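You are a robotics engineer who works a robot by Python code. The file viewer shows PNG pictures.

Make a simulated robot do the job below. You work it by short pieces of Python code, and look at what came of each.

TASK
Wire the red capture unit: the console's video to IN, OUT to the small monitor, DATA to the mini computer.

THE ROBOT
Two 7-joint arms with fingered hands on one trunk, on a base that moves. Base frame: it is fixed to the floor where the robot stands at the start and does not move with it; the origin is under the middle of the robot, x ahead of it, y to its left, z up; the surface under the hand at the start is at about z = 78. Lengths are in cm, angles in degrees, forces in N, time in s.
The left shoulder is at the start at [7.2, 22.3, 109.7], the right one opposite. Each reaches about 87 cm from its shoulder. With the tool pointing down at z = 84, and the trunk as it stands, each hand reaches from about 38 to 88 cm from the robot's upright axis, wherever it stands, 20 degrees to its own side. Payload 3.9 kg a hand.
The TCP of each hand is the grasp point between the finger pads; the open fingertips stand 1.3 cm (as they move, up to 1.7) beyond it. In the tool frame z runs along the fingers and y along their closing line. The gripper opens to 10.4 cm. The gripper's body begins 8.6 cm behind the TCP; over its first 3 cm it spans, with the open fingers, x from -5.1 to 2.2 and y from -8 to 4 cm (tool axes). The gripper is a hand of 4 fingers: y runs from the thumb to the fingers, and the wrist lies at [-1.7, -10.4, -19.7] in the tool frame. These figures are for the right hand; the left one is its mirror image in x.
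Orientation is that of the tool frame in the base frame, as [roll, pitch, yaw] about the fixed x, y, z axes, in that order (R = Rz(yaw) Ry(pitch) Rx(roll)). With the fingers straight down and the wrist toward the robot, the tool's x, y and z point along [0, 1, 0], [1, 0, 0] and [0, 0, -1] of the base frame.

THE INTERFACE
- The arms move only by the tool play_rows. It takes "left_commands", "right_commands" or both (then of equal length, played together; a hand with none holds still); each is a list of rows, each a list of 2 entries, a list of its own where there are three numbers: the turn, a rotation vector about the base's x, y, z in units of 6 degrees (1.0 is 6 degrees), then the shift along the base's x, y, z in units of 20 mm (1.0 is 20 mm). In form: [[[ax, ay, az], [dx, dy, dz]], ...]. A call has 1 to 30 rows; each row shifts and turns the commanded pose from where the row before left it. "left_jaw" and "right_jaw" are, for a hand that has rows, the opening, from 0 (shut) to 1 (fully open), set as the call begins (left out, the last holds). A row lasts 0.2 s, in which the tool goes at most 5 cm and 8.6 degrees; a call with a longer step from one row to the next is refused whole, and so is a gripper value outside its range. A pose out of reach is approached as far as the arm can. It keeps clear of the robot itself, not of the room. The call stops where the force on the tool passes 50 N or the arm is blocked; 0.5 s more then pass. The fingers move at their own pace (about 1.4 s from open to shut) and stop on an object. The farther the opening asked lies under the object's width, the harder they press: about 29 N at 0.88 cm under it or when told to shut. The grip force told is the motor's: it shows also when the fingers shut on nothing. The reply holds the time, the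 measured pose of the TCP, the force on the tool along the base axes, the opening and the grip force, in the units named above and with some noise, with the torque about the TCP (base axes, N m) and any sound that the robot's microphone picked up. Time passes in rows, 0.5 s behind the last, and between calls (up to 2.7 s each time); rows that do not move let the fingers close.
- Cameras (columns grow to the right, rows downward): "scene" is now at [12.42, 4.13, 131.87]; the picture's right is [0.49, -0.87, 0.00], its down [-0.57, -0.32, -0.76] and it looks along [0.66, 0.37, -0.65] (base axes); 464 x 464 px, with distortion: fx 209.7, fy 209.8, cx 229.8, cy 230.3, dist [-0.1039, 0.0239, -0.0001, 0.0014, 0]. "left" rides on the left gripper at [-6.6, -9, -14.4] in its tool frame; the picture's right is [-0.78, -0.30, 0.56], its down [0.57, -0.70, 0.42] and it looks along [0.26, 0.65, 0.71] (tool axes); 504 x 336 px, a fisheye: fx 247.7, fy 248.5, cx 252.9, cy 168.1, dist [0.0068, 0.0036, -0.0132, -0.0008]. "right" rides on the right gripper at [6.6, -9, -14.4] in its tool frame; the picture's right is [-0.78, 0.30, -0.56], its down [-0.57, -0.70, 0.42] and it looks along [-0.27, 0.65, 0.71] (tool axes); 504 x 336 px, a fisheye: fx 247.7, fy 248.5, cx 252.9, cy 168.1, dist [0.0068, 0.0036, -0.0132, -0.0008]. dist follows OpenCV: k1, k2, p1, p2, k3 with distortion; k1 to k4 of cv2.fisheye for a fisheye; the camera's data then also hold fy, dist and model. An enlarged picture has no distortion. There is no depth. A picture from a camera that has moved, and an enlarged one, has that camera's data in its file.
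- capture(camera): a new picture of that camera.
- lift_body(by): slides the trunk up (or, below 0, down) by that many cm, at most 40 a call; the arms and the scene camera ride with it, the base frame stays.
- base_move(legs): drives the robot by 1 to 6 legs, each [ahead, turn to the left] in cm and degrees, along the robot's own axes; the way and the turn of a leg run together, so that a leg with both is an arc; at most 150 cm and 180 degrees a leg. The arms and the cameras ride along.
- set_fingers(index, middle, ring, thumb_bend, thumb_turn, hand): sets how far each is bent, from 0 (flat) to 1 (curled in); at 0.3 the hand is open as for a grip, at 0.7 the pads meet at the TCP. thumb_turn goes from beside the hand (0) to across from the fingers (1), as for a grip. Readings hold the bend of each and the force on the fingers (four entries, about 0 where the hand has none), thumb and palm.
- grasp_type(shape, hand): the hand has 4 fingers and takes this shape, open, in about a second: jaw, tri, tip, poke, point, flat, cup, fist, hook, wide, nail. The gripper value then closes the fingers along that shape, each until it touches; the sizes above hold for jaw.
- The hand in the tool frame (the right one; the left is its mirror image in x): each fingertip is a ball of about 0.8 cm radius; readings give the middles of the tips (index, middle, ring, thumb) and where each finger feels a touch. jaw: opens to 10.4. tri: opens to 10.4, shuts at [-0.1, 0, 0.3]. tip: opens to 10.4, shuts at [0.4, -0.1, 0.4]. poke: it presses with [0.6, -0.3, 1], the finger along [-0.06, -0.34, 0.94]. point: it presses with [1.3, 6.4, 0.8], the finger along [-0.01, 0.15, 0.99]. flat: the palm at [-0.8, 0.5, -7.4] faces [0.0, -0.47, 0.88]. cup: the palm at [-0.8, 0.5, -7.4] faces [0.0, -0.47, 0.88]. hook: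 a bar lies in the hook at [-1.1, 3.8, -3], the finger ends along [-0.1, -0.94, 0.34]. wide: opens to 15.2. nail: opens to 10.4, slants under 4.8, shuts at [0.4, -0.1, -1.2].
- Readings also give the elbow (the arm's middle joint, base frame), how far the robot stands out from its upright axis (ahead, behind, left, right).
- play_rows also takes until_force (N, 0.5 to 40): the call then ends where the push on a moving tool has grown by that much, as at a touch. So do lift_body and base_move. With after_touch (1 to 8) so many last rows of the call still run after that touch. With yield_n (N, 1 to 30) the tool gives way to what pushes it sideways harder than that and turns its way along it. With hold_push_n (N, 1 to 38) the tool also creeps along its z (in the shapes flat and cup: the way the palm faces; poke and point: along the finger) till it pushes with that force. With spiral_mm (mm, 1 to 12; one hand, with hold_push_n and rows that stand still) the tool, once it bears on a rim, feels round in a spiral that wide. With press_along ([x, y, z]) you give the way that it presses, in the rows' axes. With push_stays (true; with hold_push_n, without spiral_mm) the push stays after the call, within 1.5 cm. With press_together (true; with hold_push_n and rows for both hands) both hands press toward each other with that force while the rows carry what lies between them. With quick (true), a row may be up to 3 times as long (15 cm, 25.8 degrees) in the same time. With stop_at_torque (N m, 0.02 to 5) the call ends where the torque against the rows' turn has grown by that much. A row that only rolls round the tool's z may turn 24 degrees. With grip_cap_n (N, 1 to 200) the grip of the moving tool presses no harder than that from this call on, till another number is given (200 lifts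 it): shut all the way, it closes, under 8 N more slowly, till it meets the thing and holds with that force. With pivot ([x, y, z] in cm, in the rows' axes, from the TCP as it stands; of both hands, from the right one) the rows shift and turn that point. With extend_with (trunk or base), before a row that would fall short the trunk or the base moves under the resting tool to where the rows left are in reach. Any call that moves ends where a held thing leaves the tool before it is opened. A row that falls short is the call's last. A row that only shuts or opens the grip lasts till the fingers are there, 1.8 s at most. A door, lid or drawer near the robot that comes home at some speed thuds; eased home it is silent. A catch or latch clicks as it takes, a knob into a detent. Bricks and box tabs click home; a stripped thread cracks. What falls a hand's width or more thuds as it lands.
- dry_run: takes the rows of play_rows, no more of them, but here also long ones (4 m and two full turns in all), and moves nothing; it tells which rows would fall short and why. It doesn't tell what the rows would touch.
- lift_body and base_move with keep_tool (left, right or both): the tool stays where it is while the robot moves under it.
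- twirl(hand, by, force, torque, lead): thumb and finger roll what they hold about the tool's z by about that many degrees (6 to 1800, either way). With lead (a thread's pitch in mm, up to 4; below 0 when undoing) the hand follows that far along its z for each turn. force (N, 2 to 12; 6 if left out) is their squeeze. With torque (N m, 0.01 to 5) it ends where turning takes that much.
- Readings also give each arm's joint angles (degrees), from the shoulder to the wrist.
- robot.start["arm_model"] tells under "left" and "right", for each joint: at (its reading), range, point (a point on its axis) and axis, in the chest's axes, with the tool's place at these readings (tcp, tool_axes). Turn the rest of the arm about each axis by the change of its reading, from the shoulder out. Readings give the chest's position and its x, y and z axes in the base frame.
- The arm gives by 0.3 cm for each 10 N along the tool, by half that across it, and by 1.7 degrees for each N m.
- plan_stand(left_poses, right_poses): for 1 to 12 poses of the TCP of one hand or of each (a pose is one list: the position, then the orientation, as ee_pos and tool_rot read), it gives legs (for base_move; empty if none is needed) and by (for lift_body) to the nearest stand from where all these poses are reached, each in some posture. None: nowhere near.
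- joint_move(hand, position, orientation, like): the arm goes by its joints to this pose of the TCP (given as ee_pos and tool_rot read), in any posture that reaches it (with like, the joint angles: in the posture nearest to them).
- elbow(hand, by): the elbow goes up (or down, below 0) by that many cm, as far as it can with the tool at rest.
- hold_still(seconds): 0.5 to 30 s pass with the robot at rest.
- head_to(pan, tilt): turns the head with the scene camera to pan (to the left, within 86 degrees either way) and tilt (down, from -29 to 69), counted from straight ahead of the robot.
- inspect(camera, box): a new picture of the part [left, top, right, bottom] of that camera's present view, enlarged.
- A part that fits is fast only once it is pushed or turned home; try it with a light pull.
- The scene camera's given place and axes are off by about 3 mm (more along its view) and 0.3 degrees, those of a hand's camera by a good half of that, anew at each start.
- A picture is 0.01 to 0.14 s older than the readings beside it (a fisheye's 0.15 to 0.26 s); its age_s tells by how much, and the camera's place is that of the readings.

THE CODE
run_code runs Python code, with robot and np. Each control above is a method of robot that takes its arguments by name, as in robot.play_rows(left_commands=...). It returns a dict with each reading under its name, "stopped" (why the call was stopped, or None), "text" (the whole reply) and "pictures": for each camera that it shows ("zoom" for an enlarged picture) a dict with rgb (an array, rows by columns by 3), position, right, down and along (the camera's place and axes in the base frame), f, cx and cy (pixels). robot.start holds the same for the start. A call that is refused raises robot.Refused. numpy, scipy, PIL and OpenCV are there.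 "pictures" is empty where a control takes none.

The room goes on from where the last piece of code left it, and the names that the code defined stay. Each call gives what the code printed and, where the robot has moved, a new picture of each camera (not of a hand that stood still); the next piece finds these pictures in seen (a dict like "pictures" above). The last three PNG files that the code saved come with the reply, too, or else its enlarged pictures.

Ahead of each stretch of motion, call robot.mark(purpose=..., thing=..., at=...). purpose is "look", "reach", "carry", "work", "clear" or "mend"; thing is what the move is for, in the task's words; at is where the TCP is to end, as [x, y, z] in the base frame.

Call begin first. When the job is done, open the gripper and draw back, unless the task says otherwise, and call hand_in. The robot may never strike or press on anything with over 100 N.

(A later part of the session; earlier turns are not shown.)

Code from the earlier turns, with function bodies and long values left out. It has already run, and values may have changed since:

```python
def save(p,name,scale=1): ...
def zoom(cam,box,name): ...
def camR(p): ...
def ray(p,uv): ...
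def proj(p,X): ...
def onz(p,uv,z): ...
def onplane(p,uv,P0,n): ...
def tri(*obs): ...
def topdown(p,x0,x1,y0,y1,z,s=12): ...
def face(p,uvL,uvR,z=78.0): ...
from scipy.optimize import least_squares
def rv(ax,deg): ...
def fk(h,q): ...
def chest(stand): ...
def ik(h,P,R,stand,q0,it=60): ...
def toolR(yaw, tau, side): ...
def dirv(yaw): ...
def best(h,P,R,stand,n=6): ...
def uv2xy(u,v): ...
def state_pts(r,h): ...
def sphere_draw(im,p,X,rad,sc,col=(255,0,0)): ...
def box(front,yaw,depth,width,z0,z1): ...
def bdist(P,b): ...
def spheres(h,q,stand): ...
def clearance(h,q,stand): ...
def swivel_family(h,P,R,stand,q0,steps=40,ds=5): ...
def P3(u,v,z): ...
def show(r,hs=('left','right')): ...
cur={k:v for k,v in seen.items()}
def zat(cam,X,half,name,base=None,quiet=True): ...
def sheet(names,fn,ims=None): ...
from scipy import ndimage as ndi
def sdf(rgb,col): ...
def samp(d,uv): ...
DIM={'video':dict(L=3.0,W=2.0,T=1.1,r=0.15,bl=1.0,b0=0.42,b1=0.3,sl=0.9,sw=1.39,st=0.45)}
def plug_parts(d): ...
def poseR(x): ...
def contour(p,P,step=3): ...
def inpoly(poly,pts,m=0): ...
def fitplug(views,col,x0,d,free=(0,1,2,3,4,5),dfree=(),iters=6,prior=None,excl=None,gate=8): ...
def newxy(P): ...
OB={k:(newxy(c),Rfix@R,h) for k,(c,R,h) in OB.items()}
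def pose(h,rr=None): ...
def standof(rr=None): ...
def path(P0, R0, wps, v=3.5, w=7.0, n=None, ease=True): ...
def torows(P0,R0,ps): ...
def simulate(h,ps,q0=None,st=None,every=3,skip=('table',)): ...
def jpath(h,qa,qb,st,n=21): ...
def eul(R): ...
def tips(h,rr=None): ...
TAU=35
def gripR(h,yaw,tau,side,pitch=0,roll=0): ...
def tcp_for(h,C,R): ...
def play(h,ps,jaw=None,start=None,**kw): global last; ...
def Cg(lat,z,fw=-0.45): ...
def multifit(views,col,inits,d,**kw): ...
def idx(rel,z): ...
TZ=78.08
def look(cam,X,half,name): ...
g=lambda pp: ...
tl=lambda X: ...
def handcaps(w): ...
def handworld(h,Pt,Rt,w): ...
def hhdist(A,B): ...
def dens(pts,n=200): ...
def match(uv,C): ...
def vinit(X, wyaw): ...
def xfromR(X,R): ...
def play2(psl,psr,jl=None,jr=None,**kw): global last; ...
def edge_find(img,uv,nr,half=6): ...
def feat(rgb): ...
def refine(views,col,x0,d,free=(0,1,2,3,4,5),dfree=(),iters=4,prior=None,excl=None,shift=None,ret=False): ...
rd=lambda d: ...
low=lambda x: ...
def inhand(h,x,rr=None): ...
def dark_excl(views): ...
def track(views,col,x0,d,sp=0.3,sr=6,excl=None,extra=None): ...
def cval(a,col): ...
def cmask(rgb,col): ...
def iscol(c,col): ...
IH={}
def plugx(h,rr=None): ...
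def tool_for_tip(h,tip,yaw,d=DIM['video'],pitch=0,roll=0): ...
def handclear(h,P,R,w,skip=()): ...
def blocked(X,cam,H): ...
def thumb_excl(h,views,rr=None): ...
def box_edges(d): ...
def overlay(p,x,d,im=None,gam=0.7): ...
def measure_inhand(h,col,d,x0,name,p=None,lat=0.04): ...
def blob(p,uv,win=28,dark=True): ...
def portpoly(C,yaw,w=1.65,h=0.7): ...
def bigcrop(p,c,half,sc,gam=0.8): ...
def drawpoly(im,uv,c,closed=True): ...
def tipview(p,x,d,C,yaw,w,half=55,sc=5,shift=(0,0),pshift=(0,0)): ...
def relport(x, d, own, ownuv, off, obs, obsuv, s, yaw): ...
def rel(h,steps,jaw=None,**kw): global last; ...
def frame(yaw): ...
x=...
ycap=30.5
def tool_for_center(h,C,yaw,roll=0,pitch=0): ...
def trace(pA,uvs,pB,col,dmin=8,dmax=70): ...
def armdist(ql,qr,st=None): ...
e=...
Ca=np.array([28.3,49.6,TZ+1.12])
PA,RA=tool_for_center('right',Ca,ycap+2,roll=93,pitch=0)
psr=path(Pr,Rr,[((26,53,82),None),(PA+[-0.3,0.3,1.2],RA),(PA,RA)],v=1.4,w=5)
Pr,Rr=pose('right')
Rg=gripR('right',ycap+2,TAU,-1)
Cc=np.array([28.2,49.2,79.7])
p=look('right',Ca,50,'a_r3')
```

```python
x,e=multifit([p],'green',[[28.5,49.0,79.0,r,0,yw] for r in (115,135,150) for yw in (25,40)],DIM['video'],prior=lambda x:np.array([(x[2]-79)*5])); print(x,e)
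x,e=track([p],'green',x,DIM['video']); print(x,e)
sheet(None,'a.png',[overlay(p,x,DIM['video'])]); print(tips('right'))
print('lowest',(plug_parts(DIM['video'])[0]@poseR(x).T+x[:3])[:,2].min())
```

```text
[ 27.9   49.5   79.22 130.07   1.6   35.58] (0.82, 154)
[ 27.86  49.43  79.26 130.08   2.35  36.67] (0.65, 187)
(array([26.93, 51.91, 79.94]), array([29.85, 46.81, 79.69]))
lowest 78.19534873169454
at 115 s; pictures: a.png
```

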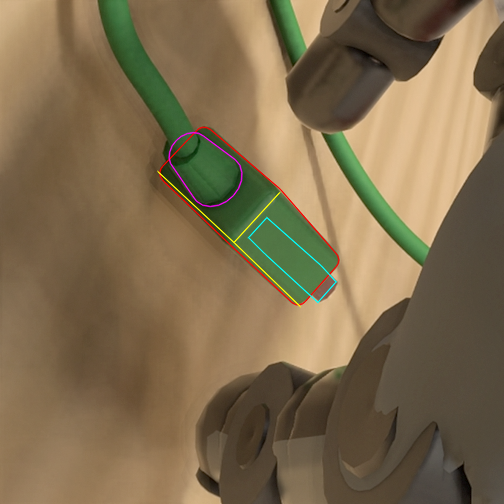

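```python
xa=x.copy(); yaw=36.5; a=dirv(yaw); l=dirv(yaw+90); piv=xa[:3]+0.23*l; piv[2]=TZ
Rg=gripR('right',yaw,TAU,-1)
Cc=piv-0.6*a-0.35*l+[0,0,2.65]
Pr,Rr=pose('right')
robot.mark(purpose='work',thing="green plug (press it flat for a new grip)",at=tcp_for('right',piv-0.6*a-1.0*l+[0,0,1],Rg).round(1).tolist())
play('right',path(Pr,Rr,[(tcp_for('right',Cc,Rg),Rg)],n=3))
last=robot.set_fingers(middle=0.73,hand='right'); show(last,('right',)); print(last['right_bend'],last['right_shape'])
def ftips(h):
    P,R=pose(h); return P+np.array(last[h+'_fingertips'])@R.T
print((ftips('right')-piv)@frame(yaw).T)
p=look('right',xa[:3],50,'a_r4'); x,e=track([p],'green',xa,DIM['video']); print(x,e); sheet(None,'a.png',[overlay(p,x,DIM['video'])])
```

```text
t 116.3 stopped None base [-0.66, 13.72, 30.5] chest [-0.98, 13.62, 116.85]
  right pos [27.54, 49.24, 81.21] rot [170.4, 33.8, -158.5] F [0.1, -0.9, -0.7] T [-0.04, -0.01, 0.02] w 5.41 g 0.0
    q [78.6, 27.9, -112.7, 110.2, -9.5, -44.1, 64.2] tips [[0.98, 3.48, 0.54], [-1.17, -0.36, -4.64], [-3.02, -0.69, -5.45], [-0.01, -3.51, 0.38]] ff [0.0, 0.1, 0.0, 0.0, 0.0, 0.0]
  > right joints allow a turn about the tool's z of: [120.0, -60.0]
t 117.6 stopped None base [-0.66, 13.72, 30.5] chest [-0.98, 13.62, 116.85]
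  right pos [27.57, 49.25, 81.21] rot [170.4, 33.8, -158.6] F [0.3, -0.2, -0.5] T [0.01, 0.0, -0.01] w 5.55 g 0.1
    q [78.6, 27.9, -112.7, 110.2, -9.4, -44.1, 64.3] tips [[0.98, 3.48, 0.54], [-1.07, -0.56, -2.9], [-3.02, -0.69, -5.45], [-0.01, -3.51, 0.38]] ff [0.0, 0.0, 0.0, 0.0, 0.0, 0.1]
[0.5, 0.85, 0.95, 0.49, 1.0] fingers
[[-0.23  3.42  2.62]
 [-1.23 -1.03  6.02]
 [-1.15 -1.63  9.18]
 [-0.7  -3.62  2.34]]
[ 27.66  49.3   79.36 131.81   3.46  38.96] (0.23, 179)
at 118 s; pictures: scene, right, a.png
```

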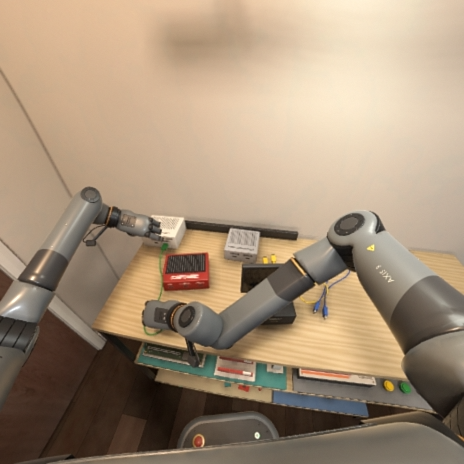

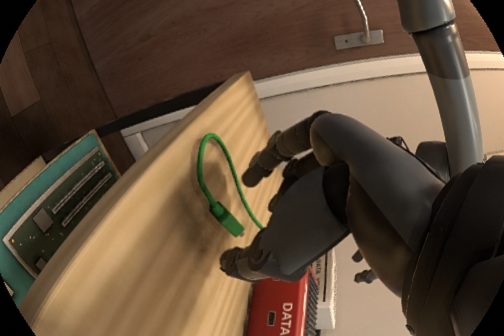

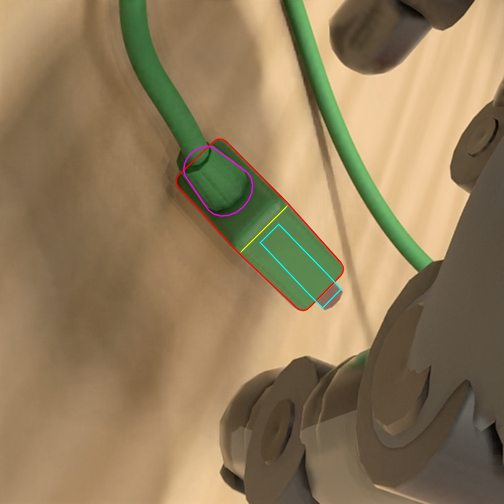

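```python
last=robot.hold_still(seconds=0.5); show(last,('right',)); print(last['right_bend'])
print((ftips('right')-piv)@frame(yaw).T)
```

```text
t 118.1 stopped None base [-0.66, 13.72, 30.5] chest [-0.98, 13.62, 116.85]
  right pos [27.57, 49.25, 81.21] rot [170.4, 33.8, -158.6] F [0.6, -0.2, 0.0] T [0.01, -0.02, 0.03] w 5.55 g 0.1
    q [78.6, 27.9, -112.7, 110.2, -9.4, -44.1, 64.3] tips [[0.98, 3.48, 0.54], [-1.07, -0.59, -2.08], [-3.02, -0.69, -5.45], [-0.01, -3.51, 0.38]] ff [0.0, 0.0, 0.1, 0.1, 0.0, 0.1]
[0.5, 0.81, 0.95, 0.49, 1.0]
[[-0.23  3.42  2.62]
 [-0.77 -1.05  5.35]
 [-1.15 -1.63  9.18]
 [-0.7  -3.62  2.34]]
at 118 s; pictures: scene
```

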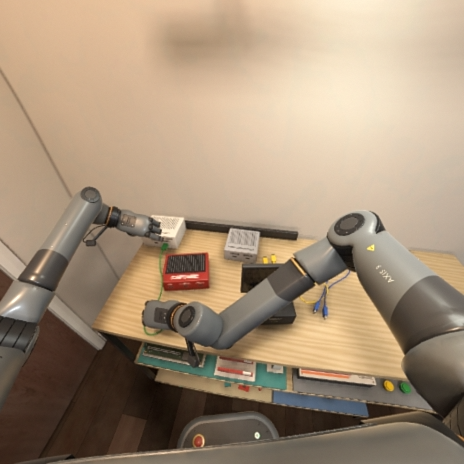

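```python
last=robot.hold_still(seconds=1.2); show(last,('right',)); print(last['right_bend'])
print((ftips('right')-piv)@frame(yaw).T)
```

```text
t 119.3 stopped None base [-0.66, 13.72, 30.5] chest [-0.98, 13.62, 116.85]
  right pos [27.57, 49.25, 81.21] rot [170.4, 33.8, -158.6] F [0.6, 0.4, -1.3] T [-0.03, -0.01, 0.0] w 5.55 g 0.0
    q [78.6, 27.9, -112.7, 110.2, -9.4, -44.1, 64.3] tips [[0.98, 3.48, 0.54], [-1.1, 0.08, -0.32], [-3.02, -0.69, -5.45], [-0.01, -3.51, 0.38]] ff [0.0, 0.0, 0.0, 0.0, 0.0, 0.1]
[0.5, 0.74, 0.95, 0.52, 1.0]
[[-0.23  3.42  2.62]
 [ 0.38 -0.37  4.02]
 [-1.15 -1.63  9.18]
 [-0.7  -3.62  2.34]]
at 119 s; pictures: scene
```

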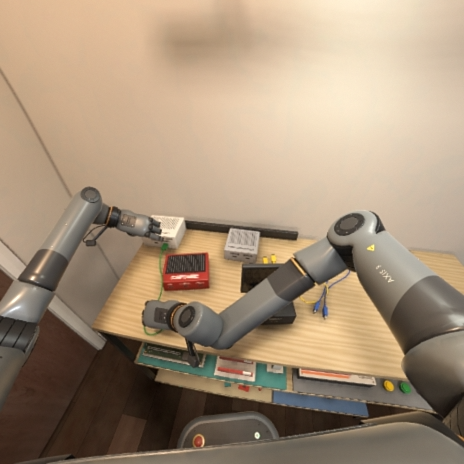

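```python
last=robot.set_fingers(middle=0.715,index=0.56,thumb_bend=0.56,hand='right'); print(last['right_bend']); F=(ftips('right')-piv)@frame(yaw).T; print(F)
Pr,Rr=pose('right')
piv=x[:3]+0.23*l; piv[2]=TZ; yaw=38; a=dirv(yaw); l=dirv(yaw+90); Rg=gripR('right',yaw,TAU,-1)
wp=[piv-0.55*a-0.45*l+[0,0,2.1],piv-0.55*a-1.1*l+[0,0,1.45],piv-0.55*a-1.25*l+[0,0,0.75]]
ps=path(Pr,Rr,[(tcp_for('right',c,Rg),Rg) for c in wp],v=0.35,ease=False)
play('right',ps,until_force=3); print(last['right_touch'],last['right_bend']); print((ftips('right')-piv)@frame(yaw).T)
p=look('right',xa[:3],50,'a_r5'); exc=thumb_excl('right',[p])
x2,e=multifit([p],'green',[[*(piv-0.98*l+[0,0,0.52]),r,0,yaw] for r in (165,180)],DIM['video'],prior=lambda x:np.array([(x[2]-78.65)*10]),excl=exc); x2,e=track([p],'green',x2,DIM['video'],excl=exc); print(x2,e); sheet(None,'a.png',[g(p),overlay(p,x2,DIM['video'])])
```

```text
[0.56, 0.71, 0.95, 0.6, 1.0]
[[-0.39  2.54  2.65]
 [ 0.76  0.07  3.66]
 [-1.15 -1.63  9.18]
 [-0.74 -2.78  2.41]]
t 122.4 stopped stopped in row 7 (right hand): the force on the tool changed by as much as was asked; the commanded pose now lies on the row's line, as far along as the tool got base [-0.66, 13.72, 30.5] chest [-0.99, 13.61, 116.85]
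  right pos [27.71, 48.04, 79.82] rot [170.5, 33.8, -157.3] F [-0.2, 0.1, 0.6] T [0.0, 0.03, 0.03] w 3.87 g 0.1
    q [75.9, 29.3, -113.4, 109.4, -13.4, -42.0, 64.3] tips [[0.9, 2.6, 0.41], [-1.05, 0.65, 0.23], [-3.02, -0.69, -5.45], [0.08, -2.71, 0.31]] ff [0.1, 0.0, 0.1, 0.0, 1.0, 0.0]
  > right joints allow a turn about the tool's z of: [120.0, -70.0]
  > stopped in row 7 (right hand): the force on the tool changed by as much as was asked; the commanded pose now lies on the row's line, as far along as the tool got
[None, None, None, [0.48, -3.12, 1.29]] [0.56, 0.71, 0.95, 0.59, 1.0]
[[-0.78  1.49  1.26]
 [ 0.35 -0.85  2.22]
 [-1.56 -2.67  7.79]
 [-1.09 -3.88  1.07]]
[ 28.22  49.36  78.7  174.09  -0.43  36.37] (0.26, 164)
at 122 s; pictures: scene, right, a.png
```

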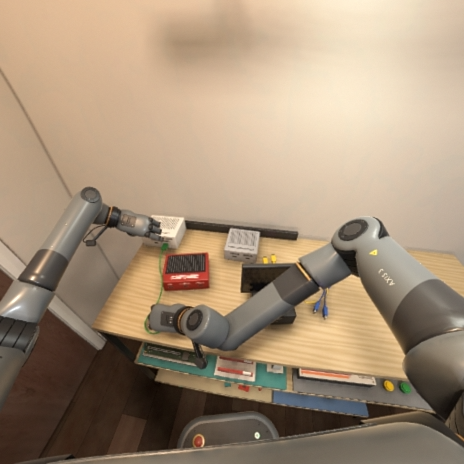

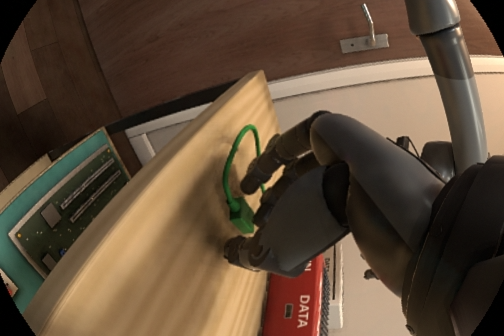

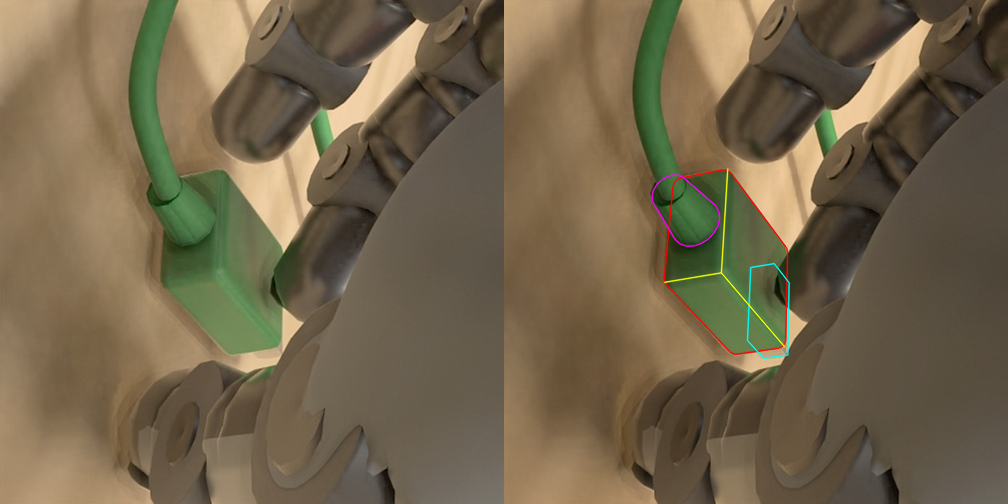

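```python
a=dirv(yaw); l=dirv(yaw+90)
d=0.75*a+0.45*l+np.array([0,0,-0.05]); rot=-1.5*a/6
last=robot.play_rows(right_commands=[[(rot/3).tolist(),(d/6).tolist()]]*3); show(last,('right',)); print(last['right_touch']); print((ftips('right')-piv)@frame(yaw).T)
p=look('right',xa[:3],50,'a_r5'); exc=thumb_excl('right',[p]); lowb=lambda x:np.array([((plug_parts(DIM['video'])[0]@poseR(x).T+x[:3])[:,2].min()-78.05)/0.03])
x2,e=track([p],'green',x2,DIM['video'],excl=exc,extra=lowb); print(x2,e); sheet(None,'a.png',[g(p),overlay(p,x2,DIM['video'])])
print('tips in plug frame',(ftips('right')-x2[:3])@poseR(x2)*[1,-1,-1])
```

```text
t 123.5 stopped None base [-0.66, 13.72, 30.4] chest [-0.99, 13.6, 116.85]
  right pos [28.1, 49.06, 79.65] rot [172.3, 34.3, -156.1] F [0.0, 0.4, 0.8] T [-0.03, -0.02, -0.01] w 3.64 g 0.4
    q [77.4, 27.7, -113.6, 107.9, -10.5, -41.7, 62.9] tips [[0.9, 2.6, 0.41], [-1.05, 0.65, 0.23], [-3.02, -0.69, -5.45], [0.16, -2.51, 0.36]] ff [0.0, 0.0, 0.0, 0.0, 1.4, 0.0]
  > right joints allow a turn about the tool's z of: [120.0, -60.0]
[None, None, None, [0.54, -2.92, 1.39]]
[[ 0.15  2.03  1.01]
 [ 1.28 -0.27  2.05]
 [-0.63 -1.94  7.66]
 [-0.15 -3.12  0.91]]
[ 28.11  49.3   78.69 173.29  -0.14  36.6 ] (0.26, 171)
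tips in plug frame [[-0.27  2.47  0.7 ]
 [ 0.92  0.09  1.46]
 [-0.93 -2.27  6.84]
 [-0.44 -2.64 -0.01]]
at 124 s; pictures: scene, right, a.png
```

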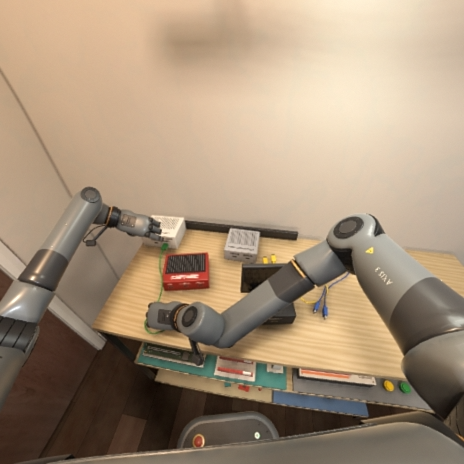

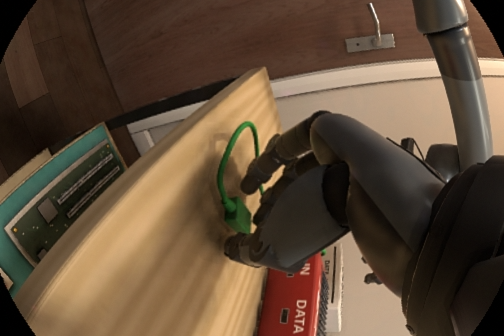

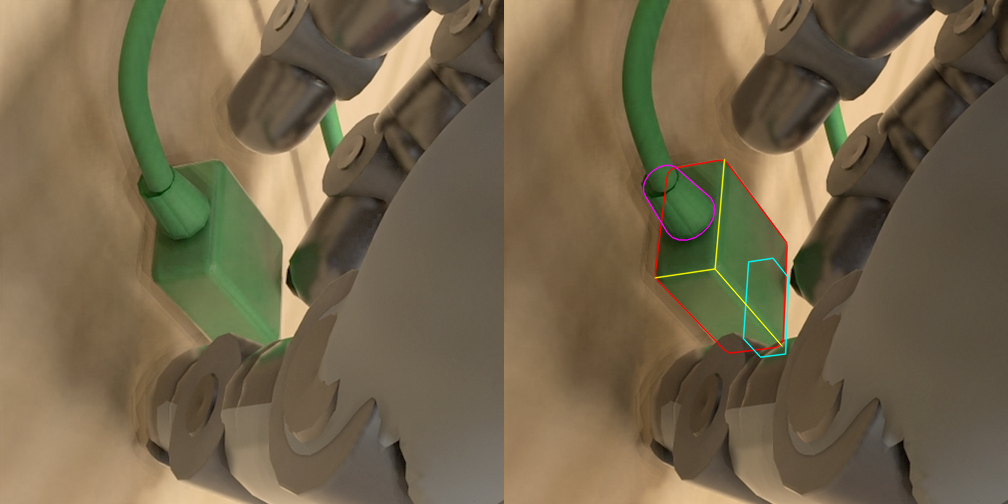

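```python
robot.mark(purpose='reach',thing="green plug for the IN port",at=pose('right')[0].round(1).tolist())
rel('right',[-0.12*a]+[0*a]*7,jaw=0.0,grip_cap_n=16); print(last['right_touch'],last['right_shape'],last['right_bend'])
x3,e,p,im=measure_inhand('right','green',DIM['video'],x2,'a_r6'); print(x3,e); sheet(None,'a.png',[g(p),im])
```

```text
t 125.6 stopped None base [-0.66, 13.72, 30.5] chest [-0.98, 13.62, 116.85]
  right pos [28.04, 48.93, 79.76] rot [172.0, 34.3, -156.2] F [0.4, 0.3, 0.1] T [0.01, 0.0, -0.01] w 1.43 g 15.5
    q [77.2, 27.6, -113.5, 107.9, -10.7, -41.8, 62.9] tips [[0.73, 1.4, 0.4], [-1.08, -0.22, -5.42], [-3.0, -0.59, -6.35], [-0.17, -1.54, 0.09]] ff [15.2, 0.0, 0.0, 0.0, 15.1, 0.0]
  > right joints allow a turn about the tool's z of: [120.0, -60.0]
[[0.63, 1.01, 0.46], None, None, [-0.03, -0.92, 0.33]] tip [0.66, 0.99, 1.0, 0.64, 1.0]
  spread [0.   0.   0.   0.   0.01 0.  ] tips in plug [-0.2  -1.27 -0.55] [-0.55  1.79 -0.25]
[ 28.12  49.24  78.94 166.52  -0.06  45.4 ] (0.22, 143)
at 126 s; pictures: scene, right, a.png
```

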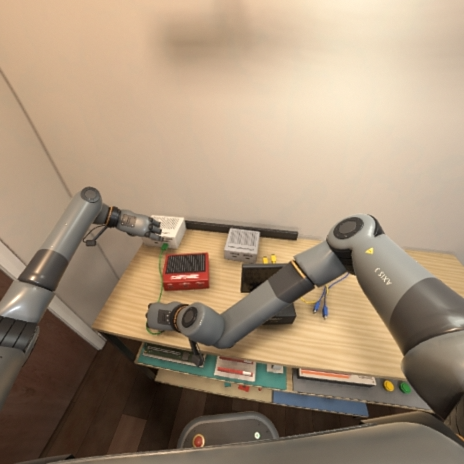

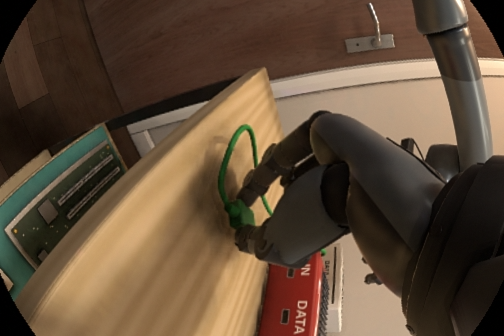

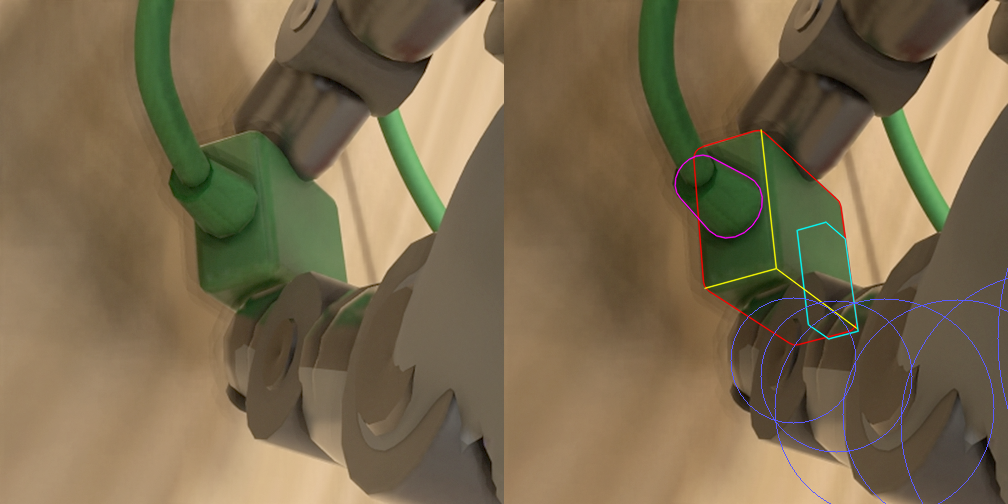

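```python
x3n=np.array(xfromR(x3[:3],poseR(x3)@rv([1,0,0],180))); print(x3n); IH['right']=inhand('right',x3n)
ycap=30.5; IN=np.array([36.35,53.2,80.55])
OB['cap']=box((IN-4.8*dirv(ycap+90))[:2],ycap,12.2,15.1,TZ,83.35)
Pr,Rr=pose('right')
P1,R1=tool_for_tip('right',IN-2.5*dirv(ycap)+[0,0,0.2],ycap); P2,R2=tool_for_tip('right',IN+0.9*dirv(ycap),ycap)
psr=path(Pr,Rr,[(Pr+[0,0,1.2],None),(P1,R1),(P2,R2)],v=1.2,w=3)
qr=simulate('right',psr,every=4); print(handclear('right',P2,R2,1.5))
HR=handworld('right',P2,R2,1.5); P3_,R3_=tool_for_tip('right',IN-0.6*dirv(ycap),ycap); HR0=handworld('right',P3_,R3_,1.5)
out=[]
for psi in (-20,-5,10,25):
  for tau in (10,22,35):
    for rl in (0,-20,-35):
      for fw,lt_ in ((6,0),(9,0),(9,-3)):
        C=IN+fw*dirv(ycap)+lt_*dirv(ycap+90); C[2]=84.3; R=gripR('left',psi,tau,1,roll=rl); P=tcp_for('left',C,R)
        HL=handworld('left',P,R,0.3); dd=min(hhdist(HL,HR),hhdist(HL,HR0)); cam=P+R@np.array([-6.6,-9,-14.4])
        v=cam-IN; vis=blocked(IN-0.4*dirv(ycap),cam,HR0)[0]; vis2=blocked(IN-0.4*dirv(ycap),cam,(HL[0][:-6],HL[1][:-6]))[0]
        ang=np.degrees(np.arccos((R@np.array([0.26,0.65,0.71]))@(-v)/np.linalg.norm(v)))
        if dd[0]>2 and -v@dirv(ycap)>2.5 and vis>0.3 and vis2>0.3: out.append((round(-v@dirv(ycap),1),psi,tau,rl,fw,lt_,dd,vis,vis2,round(ang),cam.round(0),handclear('left',P,R,0.3,skip=('cap',))[0]))
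for o in sorted(out,key=lambda o:-o[0])[:20]: print(o)
```

```text
[ 28.12  49.24  78.94 -13.48  -0.06  45.4 ]
0 [28.  48.9 80.1] [  75   29 -111  109  -10  -43   60] err 0.0 m 35 [(4.7, 'screen', 'elbow'), (6.5, 'cap', 'curl')]
4 [29.4 49.3 81.4] [  62   31 -101  109  -15  -46   58] err 0.0 m 35 [(5.1, 'screen', 'elbow'), (5.3, 'cap', 'curl')]
8 [33.1 50.8 81.5] [ 54  32 -93 104 -19 -43  59] err 0.0 m 40 [(2.1, 'cap', 'curl'), (5.6, 'screen', 'elbow')]
11 [35.1 52.1 81.3] [ 53  31 -91 100 -18 -39  57] err 0.0 m 44 [(0.5, 'cap', 'curl'), (5.0, 'screen', 'elbow')]
[(0.8, 'cap', 'idx3'), (1.8, 'table', 'th3'), (8.2, 'screen', 'flange')]
(np.float64(7.8), 25, 35, -35, 6, 0, (2.15, 'idx1', 'ring1'), 0.8, 4.8, 26, array([24., 59., 86.]), (5.2, 'table', 'th3'))
(np.float64(6.1), 25, 22, 0, 6, 0, (2.86, 'palmA', 'palmB'), 0.7, 4.8, 24, array([27., 58., 95.]), (5.7, 'table', 'idx3'))
(np.float64(5.8), 25, 22, -20, 6, 0, (3.26, 'idx1', 'ring1'), 1.4, 4.8, 26, array([25., 61., 92.]), (5.4, 'table', 'th3'))
(np.float64(5.6), 25, 22, -35, 6, 0, (3.31, 'idx1', 'ring1'), 1.3, 4.8, 27, array([25., 62., 89.]), (5.2, 'table', 'th3'))
(np.float64(5.1), 25, 35, 0, 9, 0, (3.44, 'palmA', 'ring1'), 1.3, 4.8, 30, array([27., 58., 92.]), (5.7, 'table', 'idx3'))
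(np.float64(5.1), 25, 35, 0, 9, -3, (3.12, 'palmA', 'palmB'), 0.4, 4.8, 35, array([29., 56., 92.]), (5.7, 'table', 'idx3'))
(np.float64(4.9), 25, 35, -20, 9, 0, (3.98, 'palmA', 'ring1'), 1.3, 4.8, 32, array([27., 60., 89.]), (5.5, 'table', 'th3'))
(np.float64(4.9), 25, 35, -20, 9, -3, (3.33, 'palmA', 'ring1'), 1.2, 4.8, 35, array([28., 58., 89.]), (5.5, 'table', 'th3'))
(np.float64(4.8), 25, 35, -35, 9, 0, (4.49, 'palmA', 'ring1'), 1.3, 4.8, 32, array([26., 61., 86.]), (5.2, 'table', 'th3'))
(np.float64(4.8), 25, 35, -35, 9, -3, (3.46, 'palmA', 'ring1'), 1.1, 4.8, 34, array([28., 58., 86.]), (5.2, 'table', 'th3'))
(np.float64(4.3), 10, 35, -35, 6, 0, (2.41, 'idx1', 'ring1'), 1.5, 4.8, 25, array([25., 64., 86.]), (5.2, 'table', 'th3'))
(np.float64(3.6), 25, 10, 0, 6, 0, (4.13, 'idx2', 'ring1'), 1.2, 4.8, 24, array([29., 59., 97.]), (5.7, 'table', 'idx3'))
(np.float64(3.4), 10, 22, 0, 6, 0, (2.52, 'idx1', 'palmB'), 1.8, 4.8, 22, array([28., 61., 95.]), (5.7, 'table', 'idx3'))
(np.float64(3.2), 25, 10, -20, 6, 0, (3.97, 'idx2', 'ring1'), 1.7, 4.8, 26, array([27., 62., 94.]), (5.4, 'table', 'th3'))
(np.float64(3.1), 25, 22, 0, 9, 0, (5.55, 'palmA', 'ring1'), 1.5, 4.8, 31, array([29., 59., 95.]), (5.7, 'table', 'idx3'))
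(np.float64(3.1), 25, 22, 0, 9, -3, (4.97, 'th1', 'ring1'), 1.0, 4.8, 36, array([31., 57., 95.]), (5.7, 'table', 'idx3'))
(np.float64(3.0), 25, 10, -35, 6, 0, (3.96, 'idx2', 'ring1'), 1.7, 4.8, 28, array([26., 64., 91.]), (5.1, 'table', 'th3'))
(np.float64(2.8), 25, 22, -20, 9, 0, (5.82, 'idx1', 'ring1'), 1.7, 4.8, 33, array([28., 62., 92.]), (5.4, 'table', 'th3'))
(np.float64(2.8), 25, 22, -20, 9, -3, (4.93, 'th1', 'ring1'), 1.8, 4.8, 38, array([29., 60., 92.]), (5.4, 'table', 'th3'))
(np.float64(2.6), 25, 22, -35, 9, 0, (5.98, 'idx1', 'ring1'), 1.7, 4.8, 34, array([27., 63., 89.]), (5.2, 'table', 'th3'))
at 126 s; pictures: none, as the robot has not moved
```

```python
Ch=IN+7.5*dirv(ycap); Ch[2]=85.3; RH=gripR('left',25,22,1,roll=-20); PH=tcp_for('left',Ch,RH)
Pl,Rl=pose('left'); Pr,Rr=pose('right')
psl=path(Pl,Rl,[(PH+[0.5,2,3],RH),(PH,RH)],v=1.6,w=4)
P1,R1=tool_for_tip('right',IN-1.1*dirv(ycap),ycap)
psr=path(Pr,Rr,[(Pr+[0.3,0,1.3],None),(P1-1.5*dirv(ycap),R1),(P1,R1)],n=len(psl))
ql=simulate('left',psl,every=5); qr=simulate('right',psr,every=5); print(armdist(ql,qr))
robot.mark(purpose='carry',thing="green plug to the capture unit's IN port",at=P1.round(1).tolist())
play2(psl,psr,jl=0.03)
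robot.mark(purpose='work',thing="capture unit (hold it down)",at=(PH-[0,0,1]).round(1).tolist())
rel('left',[[0,0,0]]*6,hold_push_n=12,press_along=[0,0,-1],push_stays=True); print(last['left_touch'])
```

```text
0 [45.9 64.7 89.9] [  38   42  -16   78   97  -78 -102] err 0.0 m 37 [(8.2, 'cap', 'curl'), (8.9, 'con', 'curl')]
5 [44.3 61.3 89.5] [ 29  43 -14  90  97 -69 -83] err 0.0 m 45 [(8.1, 'cap', 'curl'), (9.6, 'con', 'curl')]
10 [43.1 58.  87.3] [ 21  41 -13  98  94 -61 -69] err 0.0 m 46 [(4.7, 'cap', 'thumb'), (9.0, 'con', 'curl')]
12 [43.  57.3 85.8] [ 19  40 -14  98  93 -60 -70] err 0.0 m 46 [(3.2, 'cap', 'thumb'), (8.5, 'con', 'curl')]
0 [28.1 48.9 80. ] [  75   29 -111  109  -10  -42   60] err 0.0 m 35 [(4.6, 'screen', 'elbow'), (6.5, 'cap', 'curl')]
5 [29.4 49.2 81.2] [  61   31 -101  109  -14  -45   55] err 0.0 m 34 [(5.2, 'screen', 'elbow'), (5.4, 'cap', 'curl')]
10 [32.4 50.4 81.3] [ 52  31 -92 104 -20 -44  57] err 0.0 m 39 [(2.5, 'cap', 'curl'), (6.3, 'monbase', 'fore')]
12 [33.4 51.  81.3] [ 51  31 -90 103 -19 -42  55] err 0.0 m 41 [(1.7, 'cap', 'curl'), (5.9, 'monbase', 'fore')]
(6.36, 'thumb', 'curl')
t 128.7 stopped None base [-0.66, 13.72, 30.5] chest [-0.97, 13.72, 117.06]
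  left pos [43.13, 57.36, 85.88] rot [153.9, -15.2, 44.5] F [-0.1, 0.0, -0.6] T [-0.01, -0.02, 0.03] w 0.28 g 0.0
    q [19.5, 39.3, -13.5, 97.2, 92.6, -61.1, -70.8] tips [[-0.76, 0.83, 0.46], [1.11, -0.32, -4.47], [3.04, -0.71, -5.42], [-0.01, -1.0, 0.33]] ff [0.1, 0.0, 0.0, 0.1, 0.0, 0.1]
  right pos [33.38, 51.03, 81.19] rot [158.1, 28.7, -178.2] F [-0.3, -0.4, 0.0] T [0.02, 0.01, -0.04] w 1.43 g 15.8
    q [67.3, 31.1, -104.9, 102.2, -20.5, -43.5, 75.2] tips [[0.73, 1.4, 0.4], [-0.98, -0.25, -5.84], [-2.94, -0.46, -6.42], [-0.02, -1.47, 0.25]] ff [15.4, 0.1, 0.1, 0.0, 15.4, 0.0]
  > left joints allow a turn about the tool's z of: [150.0, -110.0]
  > right joints allow a turn about the tool's z of: [110.0, -100.0]
t 130.4 stopped None base [-0.66, 13.72, 30.5] chest [-1.13, 13.56, 117.09]
  left pos [42.91, 57.53, 85.06] rot [153.6, -15.8, 44.6] F [-2.0, 1.6, 12.2] T [0.08, 0.05, -0.01] w 0.32 g 0.0
    q [19.2, 38.7, -13.7, 96.0, 92.7, -60.7, -72.7] tips [[-0.76, 0.83, 0.46], [1.11, -0.32, -4.47], [3.04, -0.71, -5.42], [0.09, -0.76, 0.17]] ff [0.1, 0.0, 0.1, 0.0, 13.2, 0.0]
  > left joints allow a turn about the tool's z of: [150.0, -100.0]
[None, None, None, [-0.23, -1.0, 1.19]]
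at 130 s; pictures: scene, right, left
```

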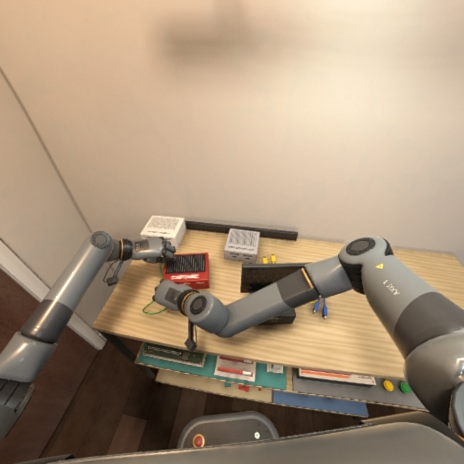

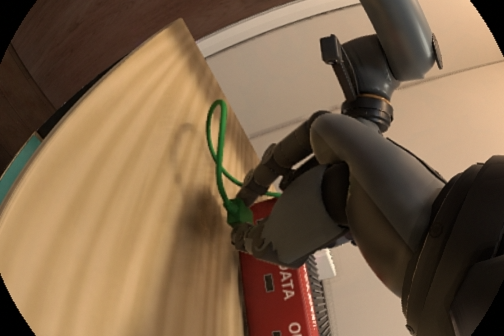

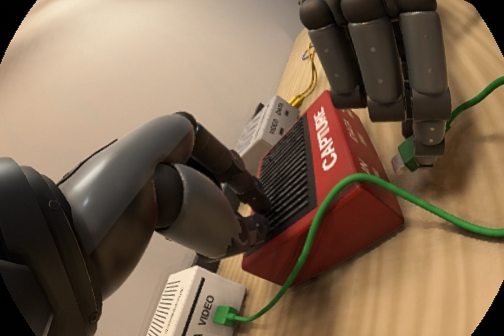

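```python
cur.update(seen)
xa,e,p,im=measure_inhand('right','green',DIM['video'],plugx('right'),'a_r7'); print(xa,e); IH['right']=inhand('right',xa)
po=zat('right',IN-6.5*dirv(ycap+90),50,'cap_r3'); pb=look('left',IN-0.7*dirv(ycap),36,'cap_l3')
sheet(None,'a.png',[im,g(po)]); sheet(None,'b.png',[g(pb),overlay(pb,xa,DIM['video'])])
print(proj(po,[IN-4.8*dirv(ycap+90),IN-9.6*dirv(ycap+90)]),proj(pb,[IN,IN-4.8*dirv(ycap+90)]))
```

```text
spread [0.   0.   0.   0.02 0.01 0.01] tips in plug [-0.25  1.41  0.49] [-0.36 -1.55  0.24]
[33.41 51.31 80.51  4.08  0.92 26.25] (0.28, 149)
[[230.2  200.53]
 [273.56 508.96]] [[172.07 282.42]
 [ 71.78  76.37]]
at 130 s; pictures: a.png, b.png
```

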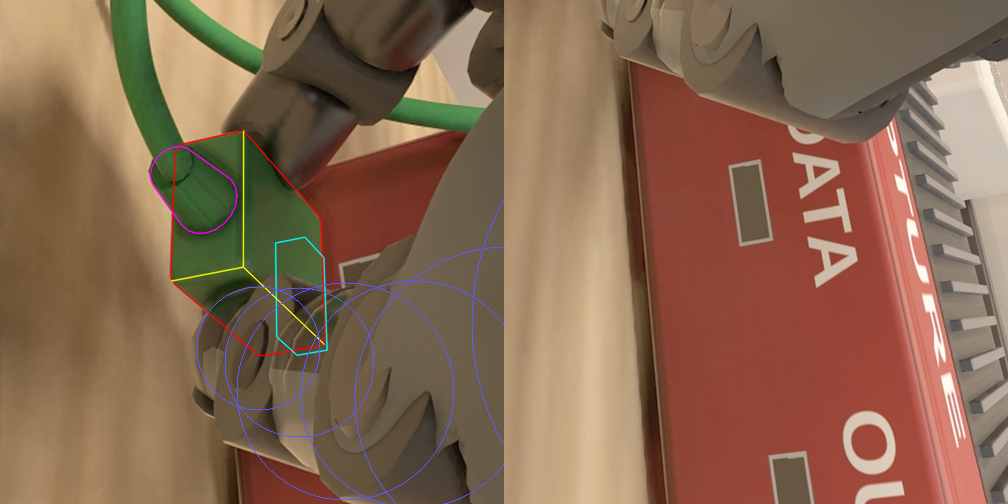

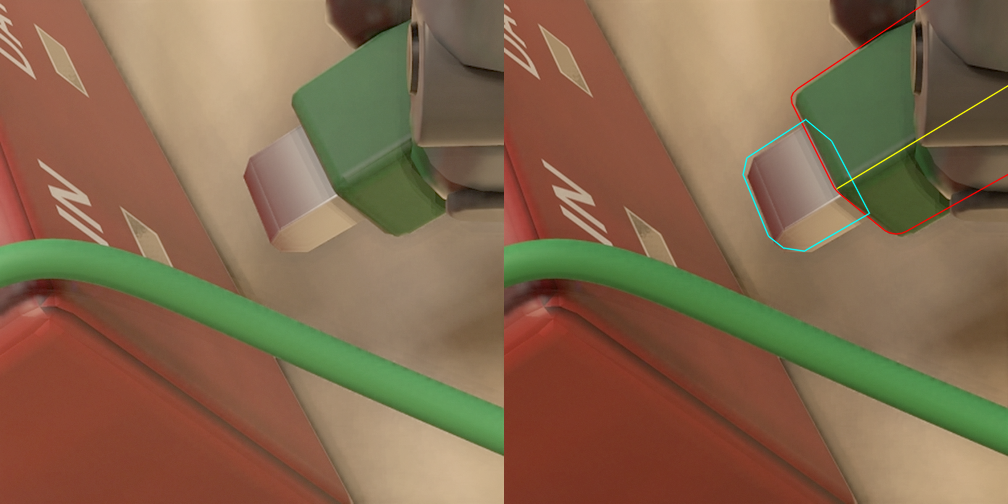

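```python
def fitface(obs,C0,yaw0,sp0=4.8,fix_sp=True):
    # obs: (picture, pixel, shift, port index to the right of C0, width, corner(left=+1, up=+1) )
    def res(v):
        C=v[:3]; l=dirv(v[3]+90); o=[]
        for p_,uv,s,i,w,(sl,su) in obs:
            o.append(proj(p_,C-l*v[4]*i+l*sl*w/2+np.array([0,0,su*v[5]/2]))+s-np.array(uv))
        return np.r_[np.concatenate(o),(v[3]-yaw0)/1.0,(v[4]-sp0)/(0.01 if fix_sp else 0.1),(v[5]-0.68)/0.02]
    s=least_squares(res,np.r_[C0,yaw0,sp0,0.68],loss='soft_l1'); print('face',s.x,'res',np.abs(s.fun[:-3]).max().round(1),np.abs(s.fun[:-3]).mean().round(1)); return s.x
def report(C,yaw,x,d):
    tip=x[:3]+poseR(x)[:,0]*(d['L']/2+d['sl']); o=frame(yaw)@(C-tip); print('port-tip (ahead,left,up)',o,'plug roll,pitch,yaw-port',x[3],x[4],x[5]-yaw); return o
s0=np.zeros(2); s1=np.array([3.,3.])
obs=[(po,(225,165),s0,1,1.42,(1,-1)),(po,(257,160),s0,1,1.42,(1,1)),(po,(268,240),s0,1,1.42,(-1,1)),(po,(236,246),s0,1,1.42,(-1,-1)),
     (po,(265,456),s0,2,1.65,(1,-1)),(po,(302,452),s0,2,1.65,(1,1)),(p,(339,262),s0,0,1.65,(1,-1)),
     (pb,(35,25),s1,1,1.42,(-1,1)),(pb,(64,45),s1,1,1.42,(-1,-1)),(pb,(88,97),s1,1,1.42,(1,-1)),(pb,(56,73),s1,1,1.42,(1,1)),(pb,(121,208),s1,0,1.65,(-1,1)),(pb,(150,228),s1,0,1.65,(-1,-1))]
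f=fitface(obs,IN,ycap,fix_sp=False); report(f[:3],f[3],xa,DIM['video'])
f1=fitface(obs[:7],IN,ycap); report(f1[:3],f1[3],xa,DIM['video']);
```

```text
face [36.33 53.09 80.91 30.44  4.81  0.66] res 6.0 1.1
port-tip (ahead,left,up) [1.14 0.22 0.44] plug roll,pitch,yaw-port 4.0768695344613635 0.9238357132393544 -4.189248319864788
face [36.28 53.05 80.93 30.27  4.8   0.67] res 1.1 0.4
port-tip (ahead,left,up) [1.07 0.21 0.46] plug roll,pitch,yaw-port 4.0768695344613635 0.9238357132393544 -4.020247508166431
at 130 s; pictures: none, as the robot has not moved
```

```python
IN=(f[:3]+f1[:3])/2; ycap=30.35
Pr,Rr=pose('right'); P1,R1=tool_for_tip('right',IN-0.45*dirv(ycap),ycap)
play('right',path(Pr,Rr,[(P1,R1)],n=4))
xa,e,p,im=measure_inhand('right','green',DIM['video'],plugx('right'),'a_r8'); print(xa,e); IH['right']=inhand('right',xa)
def port_corners(p_,C,yaw,w,h=0.67,search=14,rim='light'):
    # find a port's outer rim near its predicted place; returns the four corners
    U=proj(p_,portpoly(C,yaw,w,h)); G=ndi.gaussian_filter(np.array(p_['rgb'],float)[...,1:].mean(-1),0.8)
    def edge_pts(U,ins):
        c=U.mean(0); P_=[];N=[]
        for i in range(4):
            A,B=U[i],U[(i+1)%4]; t=(B-A)/np.linalg.norm(B-A); n=np.array([t[1],-t[0]]); n*=np.sign(n@(A-c))
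            for k in np.linspace(0.15,0.85,12): P_.append(A+(B-A)*k); N.append(n)
        return np.array(P_),np.array(N)
    Ui=proj(p_,portpoly(C,yaw,w-0.14,h-0.14)); Pi_,Ni=edge_pts(Ui,True); sm=lambda q:ndi.map_coordinates(G,[q[:,1],q[:,0]],order=1,mode='nearest')
    sc=lambda s:np.clip(sm(Pi_+s+1.5*Ni)-sm(Pi_+s-1.5*Ni),-15,25).mean()
    gs=[(sc(np.array([i,j],float)),i,j) for i in range(-search,search+1) for j in range(-search,search+1)]; b=max(gs)
    gs=[(sc(np.array([b[1]+i,b[2]+j],float)),b[1]+i,b[2]+j) for i in np.arange(-1,1.01,0.2) for j in np.arange(-1,1.01,0.2)]; b=max(gs)
    return U+np.array(b[1:]),round(b[0],1)
CORN=((1,1),(-1,1),(-1,-1),(1,-1))
def port_obs(p_,C0,yaw,i,w,shift=(0,0),sp=4.8,im=None,search=14):
    U,q=port_corners(p_,C0-i*sp*dirv(yaw+90),yaw,w,search=search); print(' port',i,'score',q,'moved',(U-proj(p_,portpoly(C0-i*sp*dirv(yaw+90),yaw,w,0.67))).mean(0))
    if im is not None: drawpoly(im,U,(0,255,0))
    return [(p_,U[k],np.array(shift,float),i,w,CORN[k]) for k in range(4)]
pD=zat('right',IN-4.8*dirv(ycap+90),42,'cD'); pO=zat('right',IN-9.6*dirv(ycap+90),42,'cO'); imD=g(pD).copy(); imO=g(pO).copy()
obs=port_obs(pD,IN,ycap,1,1.42,im=imD)+port_obs(pO,IN,ycap,2,1.65,im=imO)
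f1=fitface(obs,IN,ycap); report(f1[:3],f1[3],xa,DIM['video'])
pb=look('left',IN-0.7*dirv(ycap),36,'cap_l4'); imb=overlay(pb,xa,DIM['video']); drawpoly(imb,proj(pb,portpoly(f1[:3],ycap,1.65,0.67)),(0,255,0)); drawpoly(imb,proj(pb,portpoly(f1[:3]-4.8*dirv(ycap+90),ycap,1.42,0.67)),(0,255,0))
sheet(None,'a.png',[im,imD,imO]); sheet(None,'b.png',[g(pb),imb])
```

```text
t 131.7 stopped None base [-0.66, 13.72, 30.4] chest [-0.97, 13.47, 117.0]
  right pos [33.84, 51.26, 81.56] rot [161.7, 30.8, -172.2] F [-0.6, 0.7, -0.3] T [-0.01, 0.0, 0.0] w 1.43 g 16.1
    q [71.1, 31.4, -106.3, 102.1, -16.6, -39.7, 71.1] tips [[0.73, 1.4, 0.4], [-0.98, -0.25, -5.84], [-2.94, -0.46, -6.42], [-0.02, -1.47, 0.25]] ff [15.4, 0.1, 0.1, 0.0, 15.4, 0.1]
  > right joints allow a turn about the tool's z of: [110.0, -90.0]
  spread [0.   0.   0.   0.02 0.01 0.01] tips in plug [-0.33  1.26  0.32] [-0.44 -1.7   0.1 ]
[33.91 51.69 80.9   1.04  0.4  30.3 ] (0.59, 140)
 port 1 score 25.0 moved [ -0.8 -13.6]
 port 2 score 11.0 moved [-4.2 -7.6]
face [36.04 53.07 81.03 29.15  4.81  0.66] res 2.3 0.7
port-tip (ahead,left,up) [0.24 0.12 0.15] plug roll,pitch,yaw-port 1.0383481087424036 0.3998816100454199 1.1518701862185061
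at 132 s; pictures: scene, right, a.png, b.png
```

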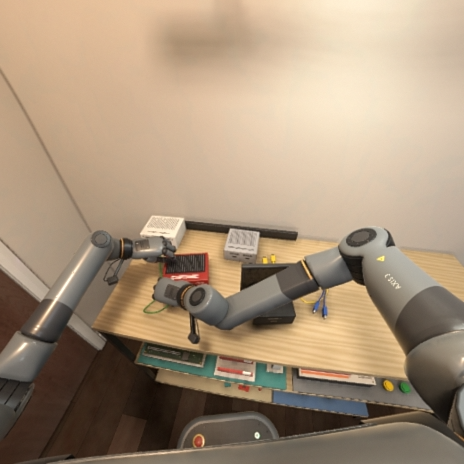

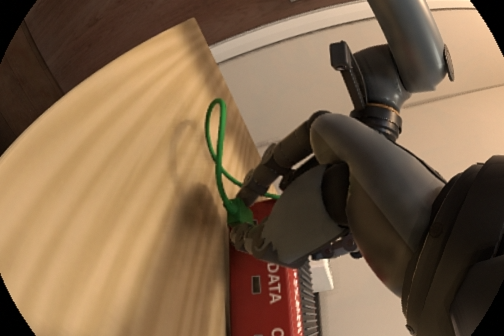

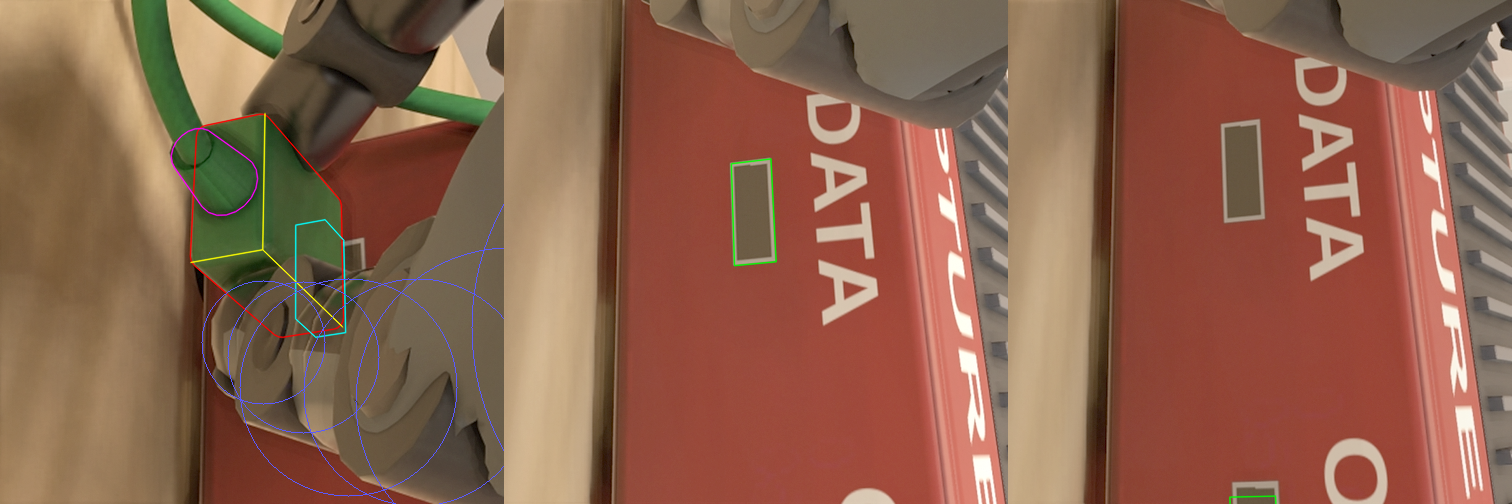

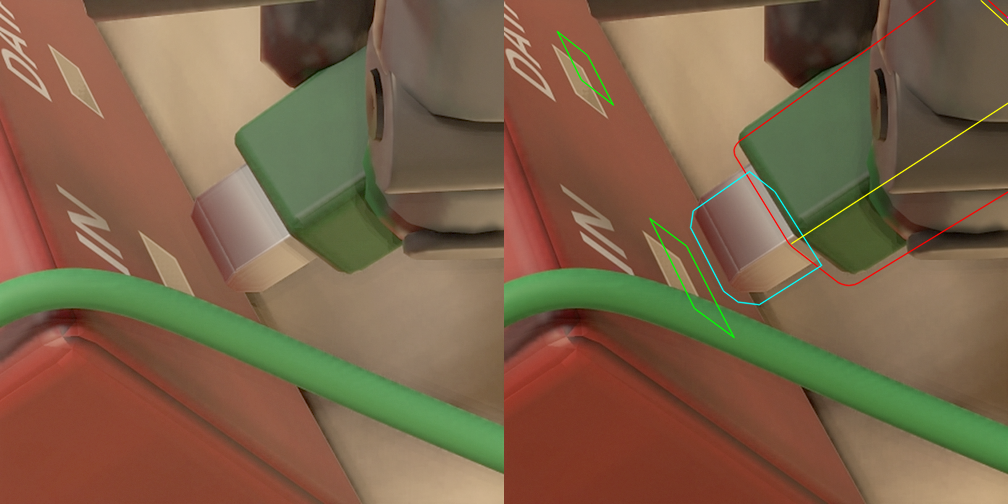

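```python
def obs_shift(pb,col,x,d,s0=(0,0)):
    # 2D shift of the observer's picture against the plug model
    best=None; D=sdf(pb['rgb'],col); R=poseR(x); body=plug_parts(d)[0]@R.T+x[:3]
    i,j,t,poly=contour(pb,body,3); U=proj(pb,body); uv=U[i]*(1-t)[:,None]+U[j]*t[:,None]
    fr=((body[i]*(1-t)[:,None]+body[j]*t[:,None]-x[:3])@R[:,0]>0.3)&(uv>15).all(1)&(uv<488).all(1); uv=uv[fr]
    gs=[(np.minimum(np.abs(samp(D,uv+[a_,b_])),3).mean(),a_,b_) for a_ in np.arange(-20,20.1,0.5) for b_ in np.arange(-20,20.1,0.5)]
    b=min(gs); return np.array(b[1:]),round(b[0],2)
s1,q=obs_shift(pb,'green',xa,DIM['video']); print(s1,q)
obs2=obs[:4]+[(pO,(225,483),s0,2,1.65,(1,-1)),(pO,(270,481),s0,2,1.65,(1,1)),(p,(363,239),s0,0,1.65,(1,1))]
f1=fitface(obs2,IN,ycap); report(f1[:3],f1[3],xa,DIM['video'])
obs3=obs2+[(pb,uv,s1,i,w,c) for uv,i,w,c in [((49,45),1,1.42,(-1,1)),((79,68),1,1.42,(-1,-1)),((104,118),1,1.42,(1,-1)),((73,95),1,1.42,(1,1)),((139,232),0,1.65,(-1,1)),((168,255),0,1.65,(-1,-1))]]
f=fitface(obs3,IN,ycap); o=report(f[:3],f[3],xa,DIM['video'])
```

```text
[  4.5 -13. ] 0.91
face [36.34 53.34 80.83 30.84  4.8   0.68] res 1.5 0.6
port-tip (ahead,left,up) [ 0.63  0.19 -0.05] plug roll,pitch,yaw-port 1.0383481087424036 0.3998816100454199 -0.5356934732550798
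face [36.29 53.29 80.84 30.88  4.79  0.67] res 6.5 1.3
port-tip (ahead,left,up) [ 0.57  0.17 -0.03] plug roll,pitch,yaw-port 1.0383481087424036 0.3998816100454199 -0.5810148532212445
at 132 s; pictures: none, as the robot has not moved
```

```python
ycap=30.7; a=dirv(ycap); l=dirv(ycap+90); Pst=pose('right')[0]
robot.mark(purpose='work',thing="green plug into the capture unit's IN port",at=(Pst+1.5*a).round(1).tolist())
dP=rel('right',[0.16*l+[0,0,-0.03]+0.05*a]+[0.16*a]*11,until_force=6)
m=frame(ycap)@dP; print('moved',m,'force',frame(ycap)@np.array(last['right_force']),last['right_touch'])
pb=look('left',IN-0.7*dirv(ycap),36,'cap_l5'); p=look('right',pose('right')[0],42,'a_r9'); sheet(None,'a.png',[g(pb),g(p)])
```

```text
t 134.3 stopped stopped in row 10 (right hand): the force on the tool changed by as much as was asked; the commanded pose now lies on the row's line, as far along as the tool got base [-0.66, 13.72, 30.5] chest [-1.11, 13.56, 116.99]
  right pos [34.47, 51.83, 81.67] rot [161.7, 30.8, -172.2] F [-1.5, -0.3, -0.6] T [0.0, -0.01, 0.01] w 1.43 g 16.2
    q [72.2, 31.0, -106.5, 100.7, -16.1, -38.4, 72.1] tips [[0.73, 1.4, 0.4], [-0.98, -0.25, -5.84], [-2.94, -0.46, -6.42], [-0.02, -1.47, 0.25]] ff [15.6, 0.0, 0.0, 0.1, 15.4, 0.0]
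  > right joints allow a turn about the tool's z of: [110.0, -90.0]
  > stopped in row 10 (right hand): the force on the tool changed by as much as was asked; the commanded pose now lies on the row's line, as far along as the tool got
moved [0.83 0.17 0.11] force [-1.44  0.51 -0.6 ] [[0.71, 0.96, 0.31], None, None, [0.2, -0.99, 0.29]]
at 134 s; pictures: scene, right, a.png
```

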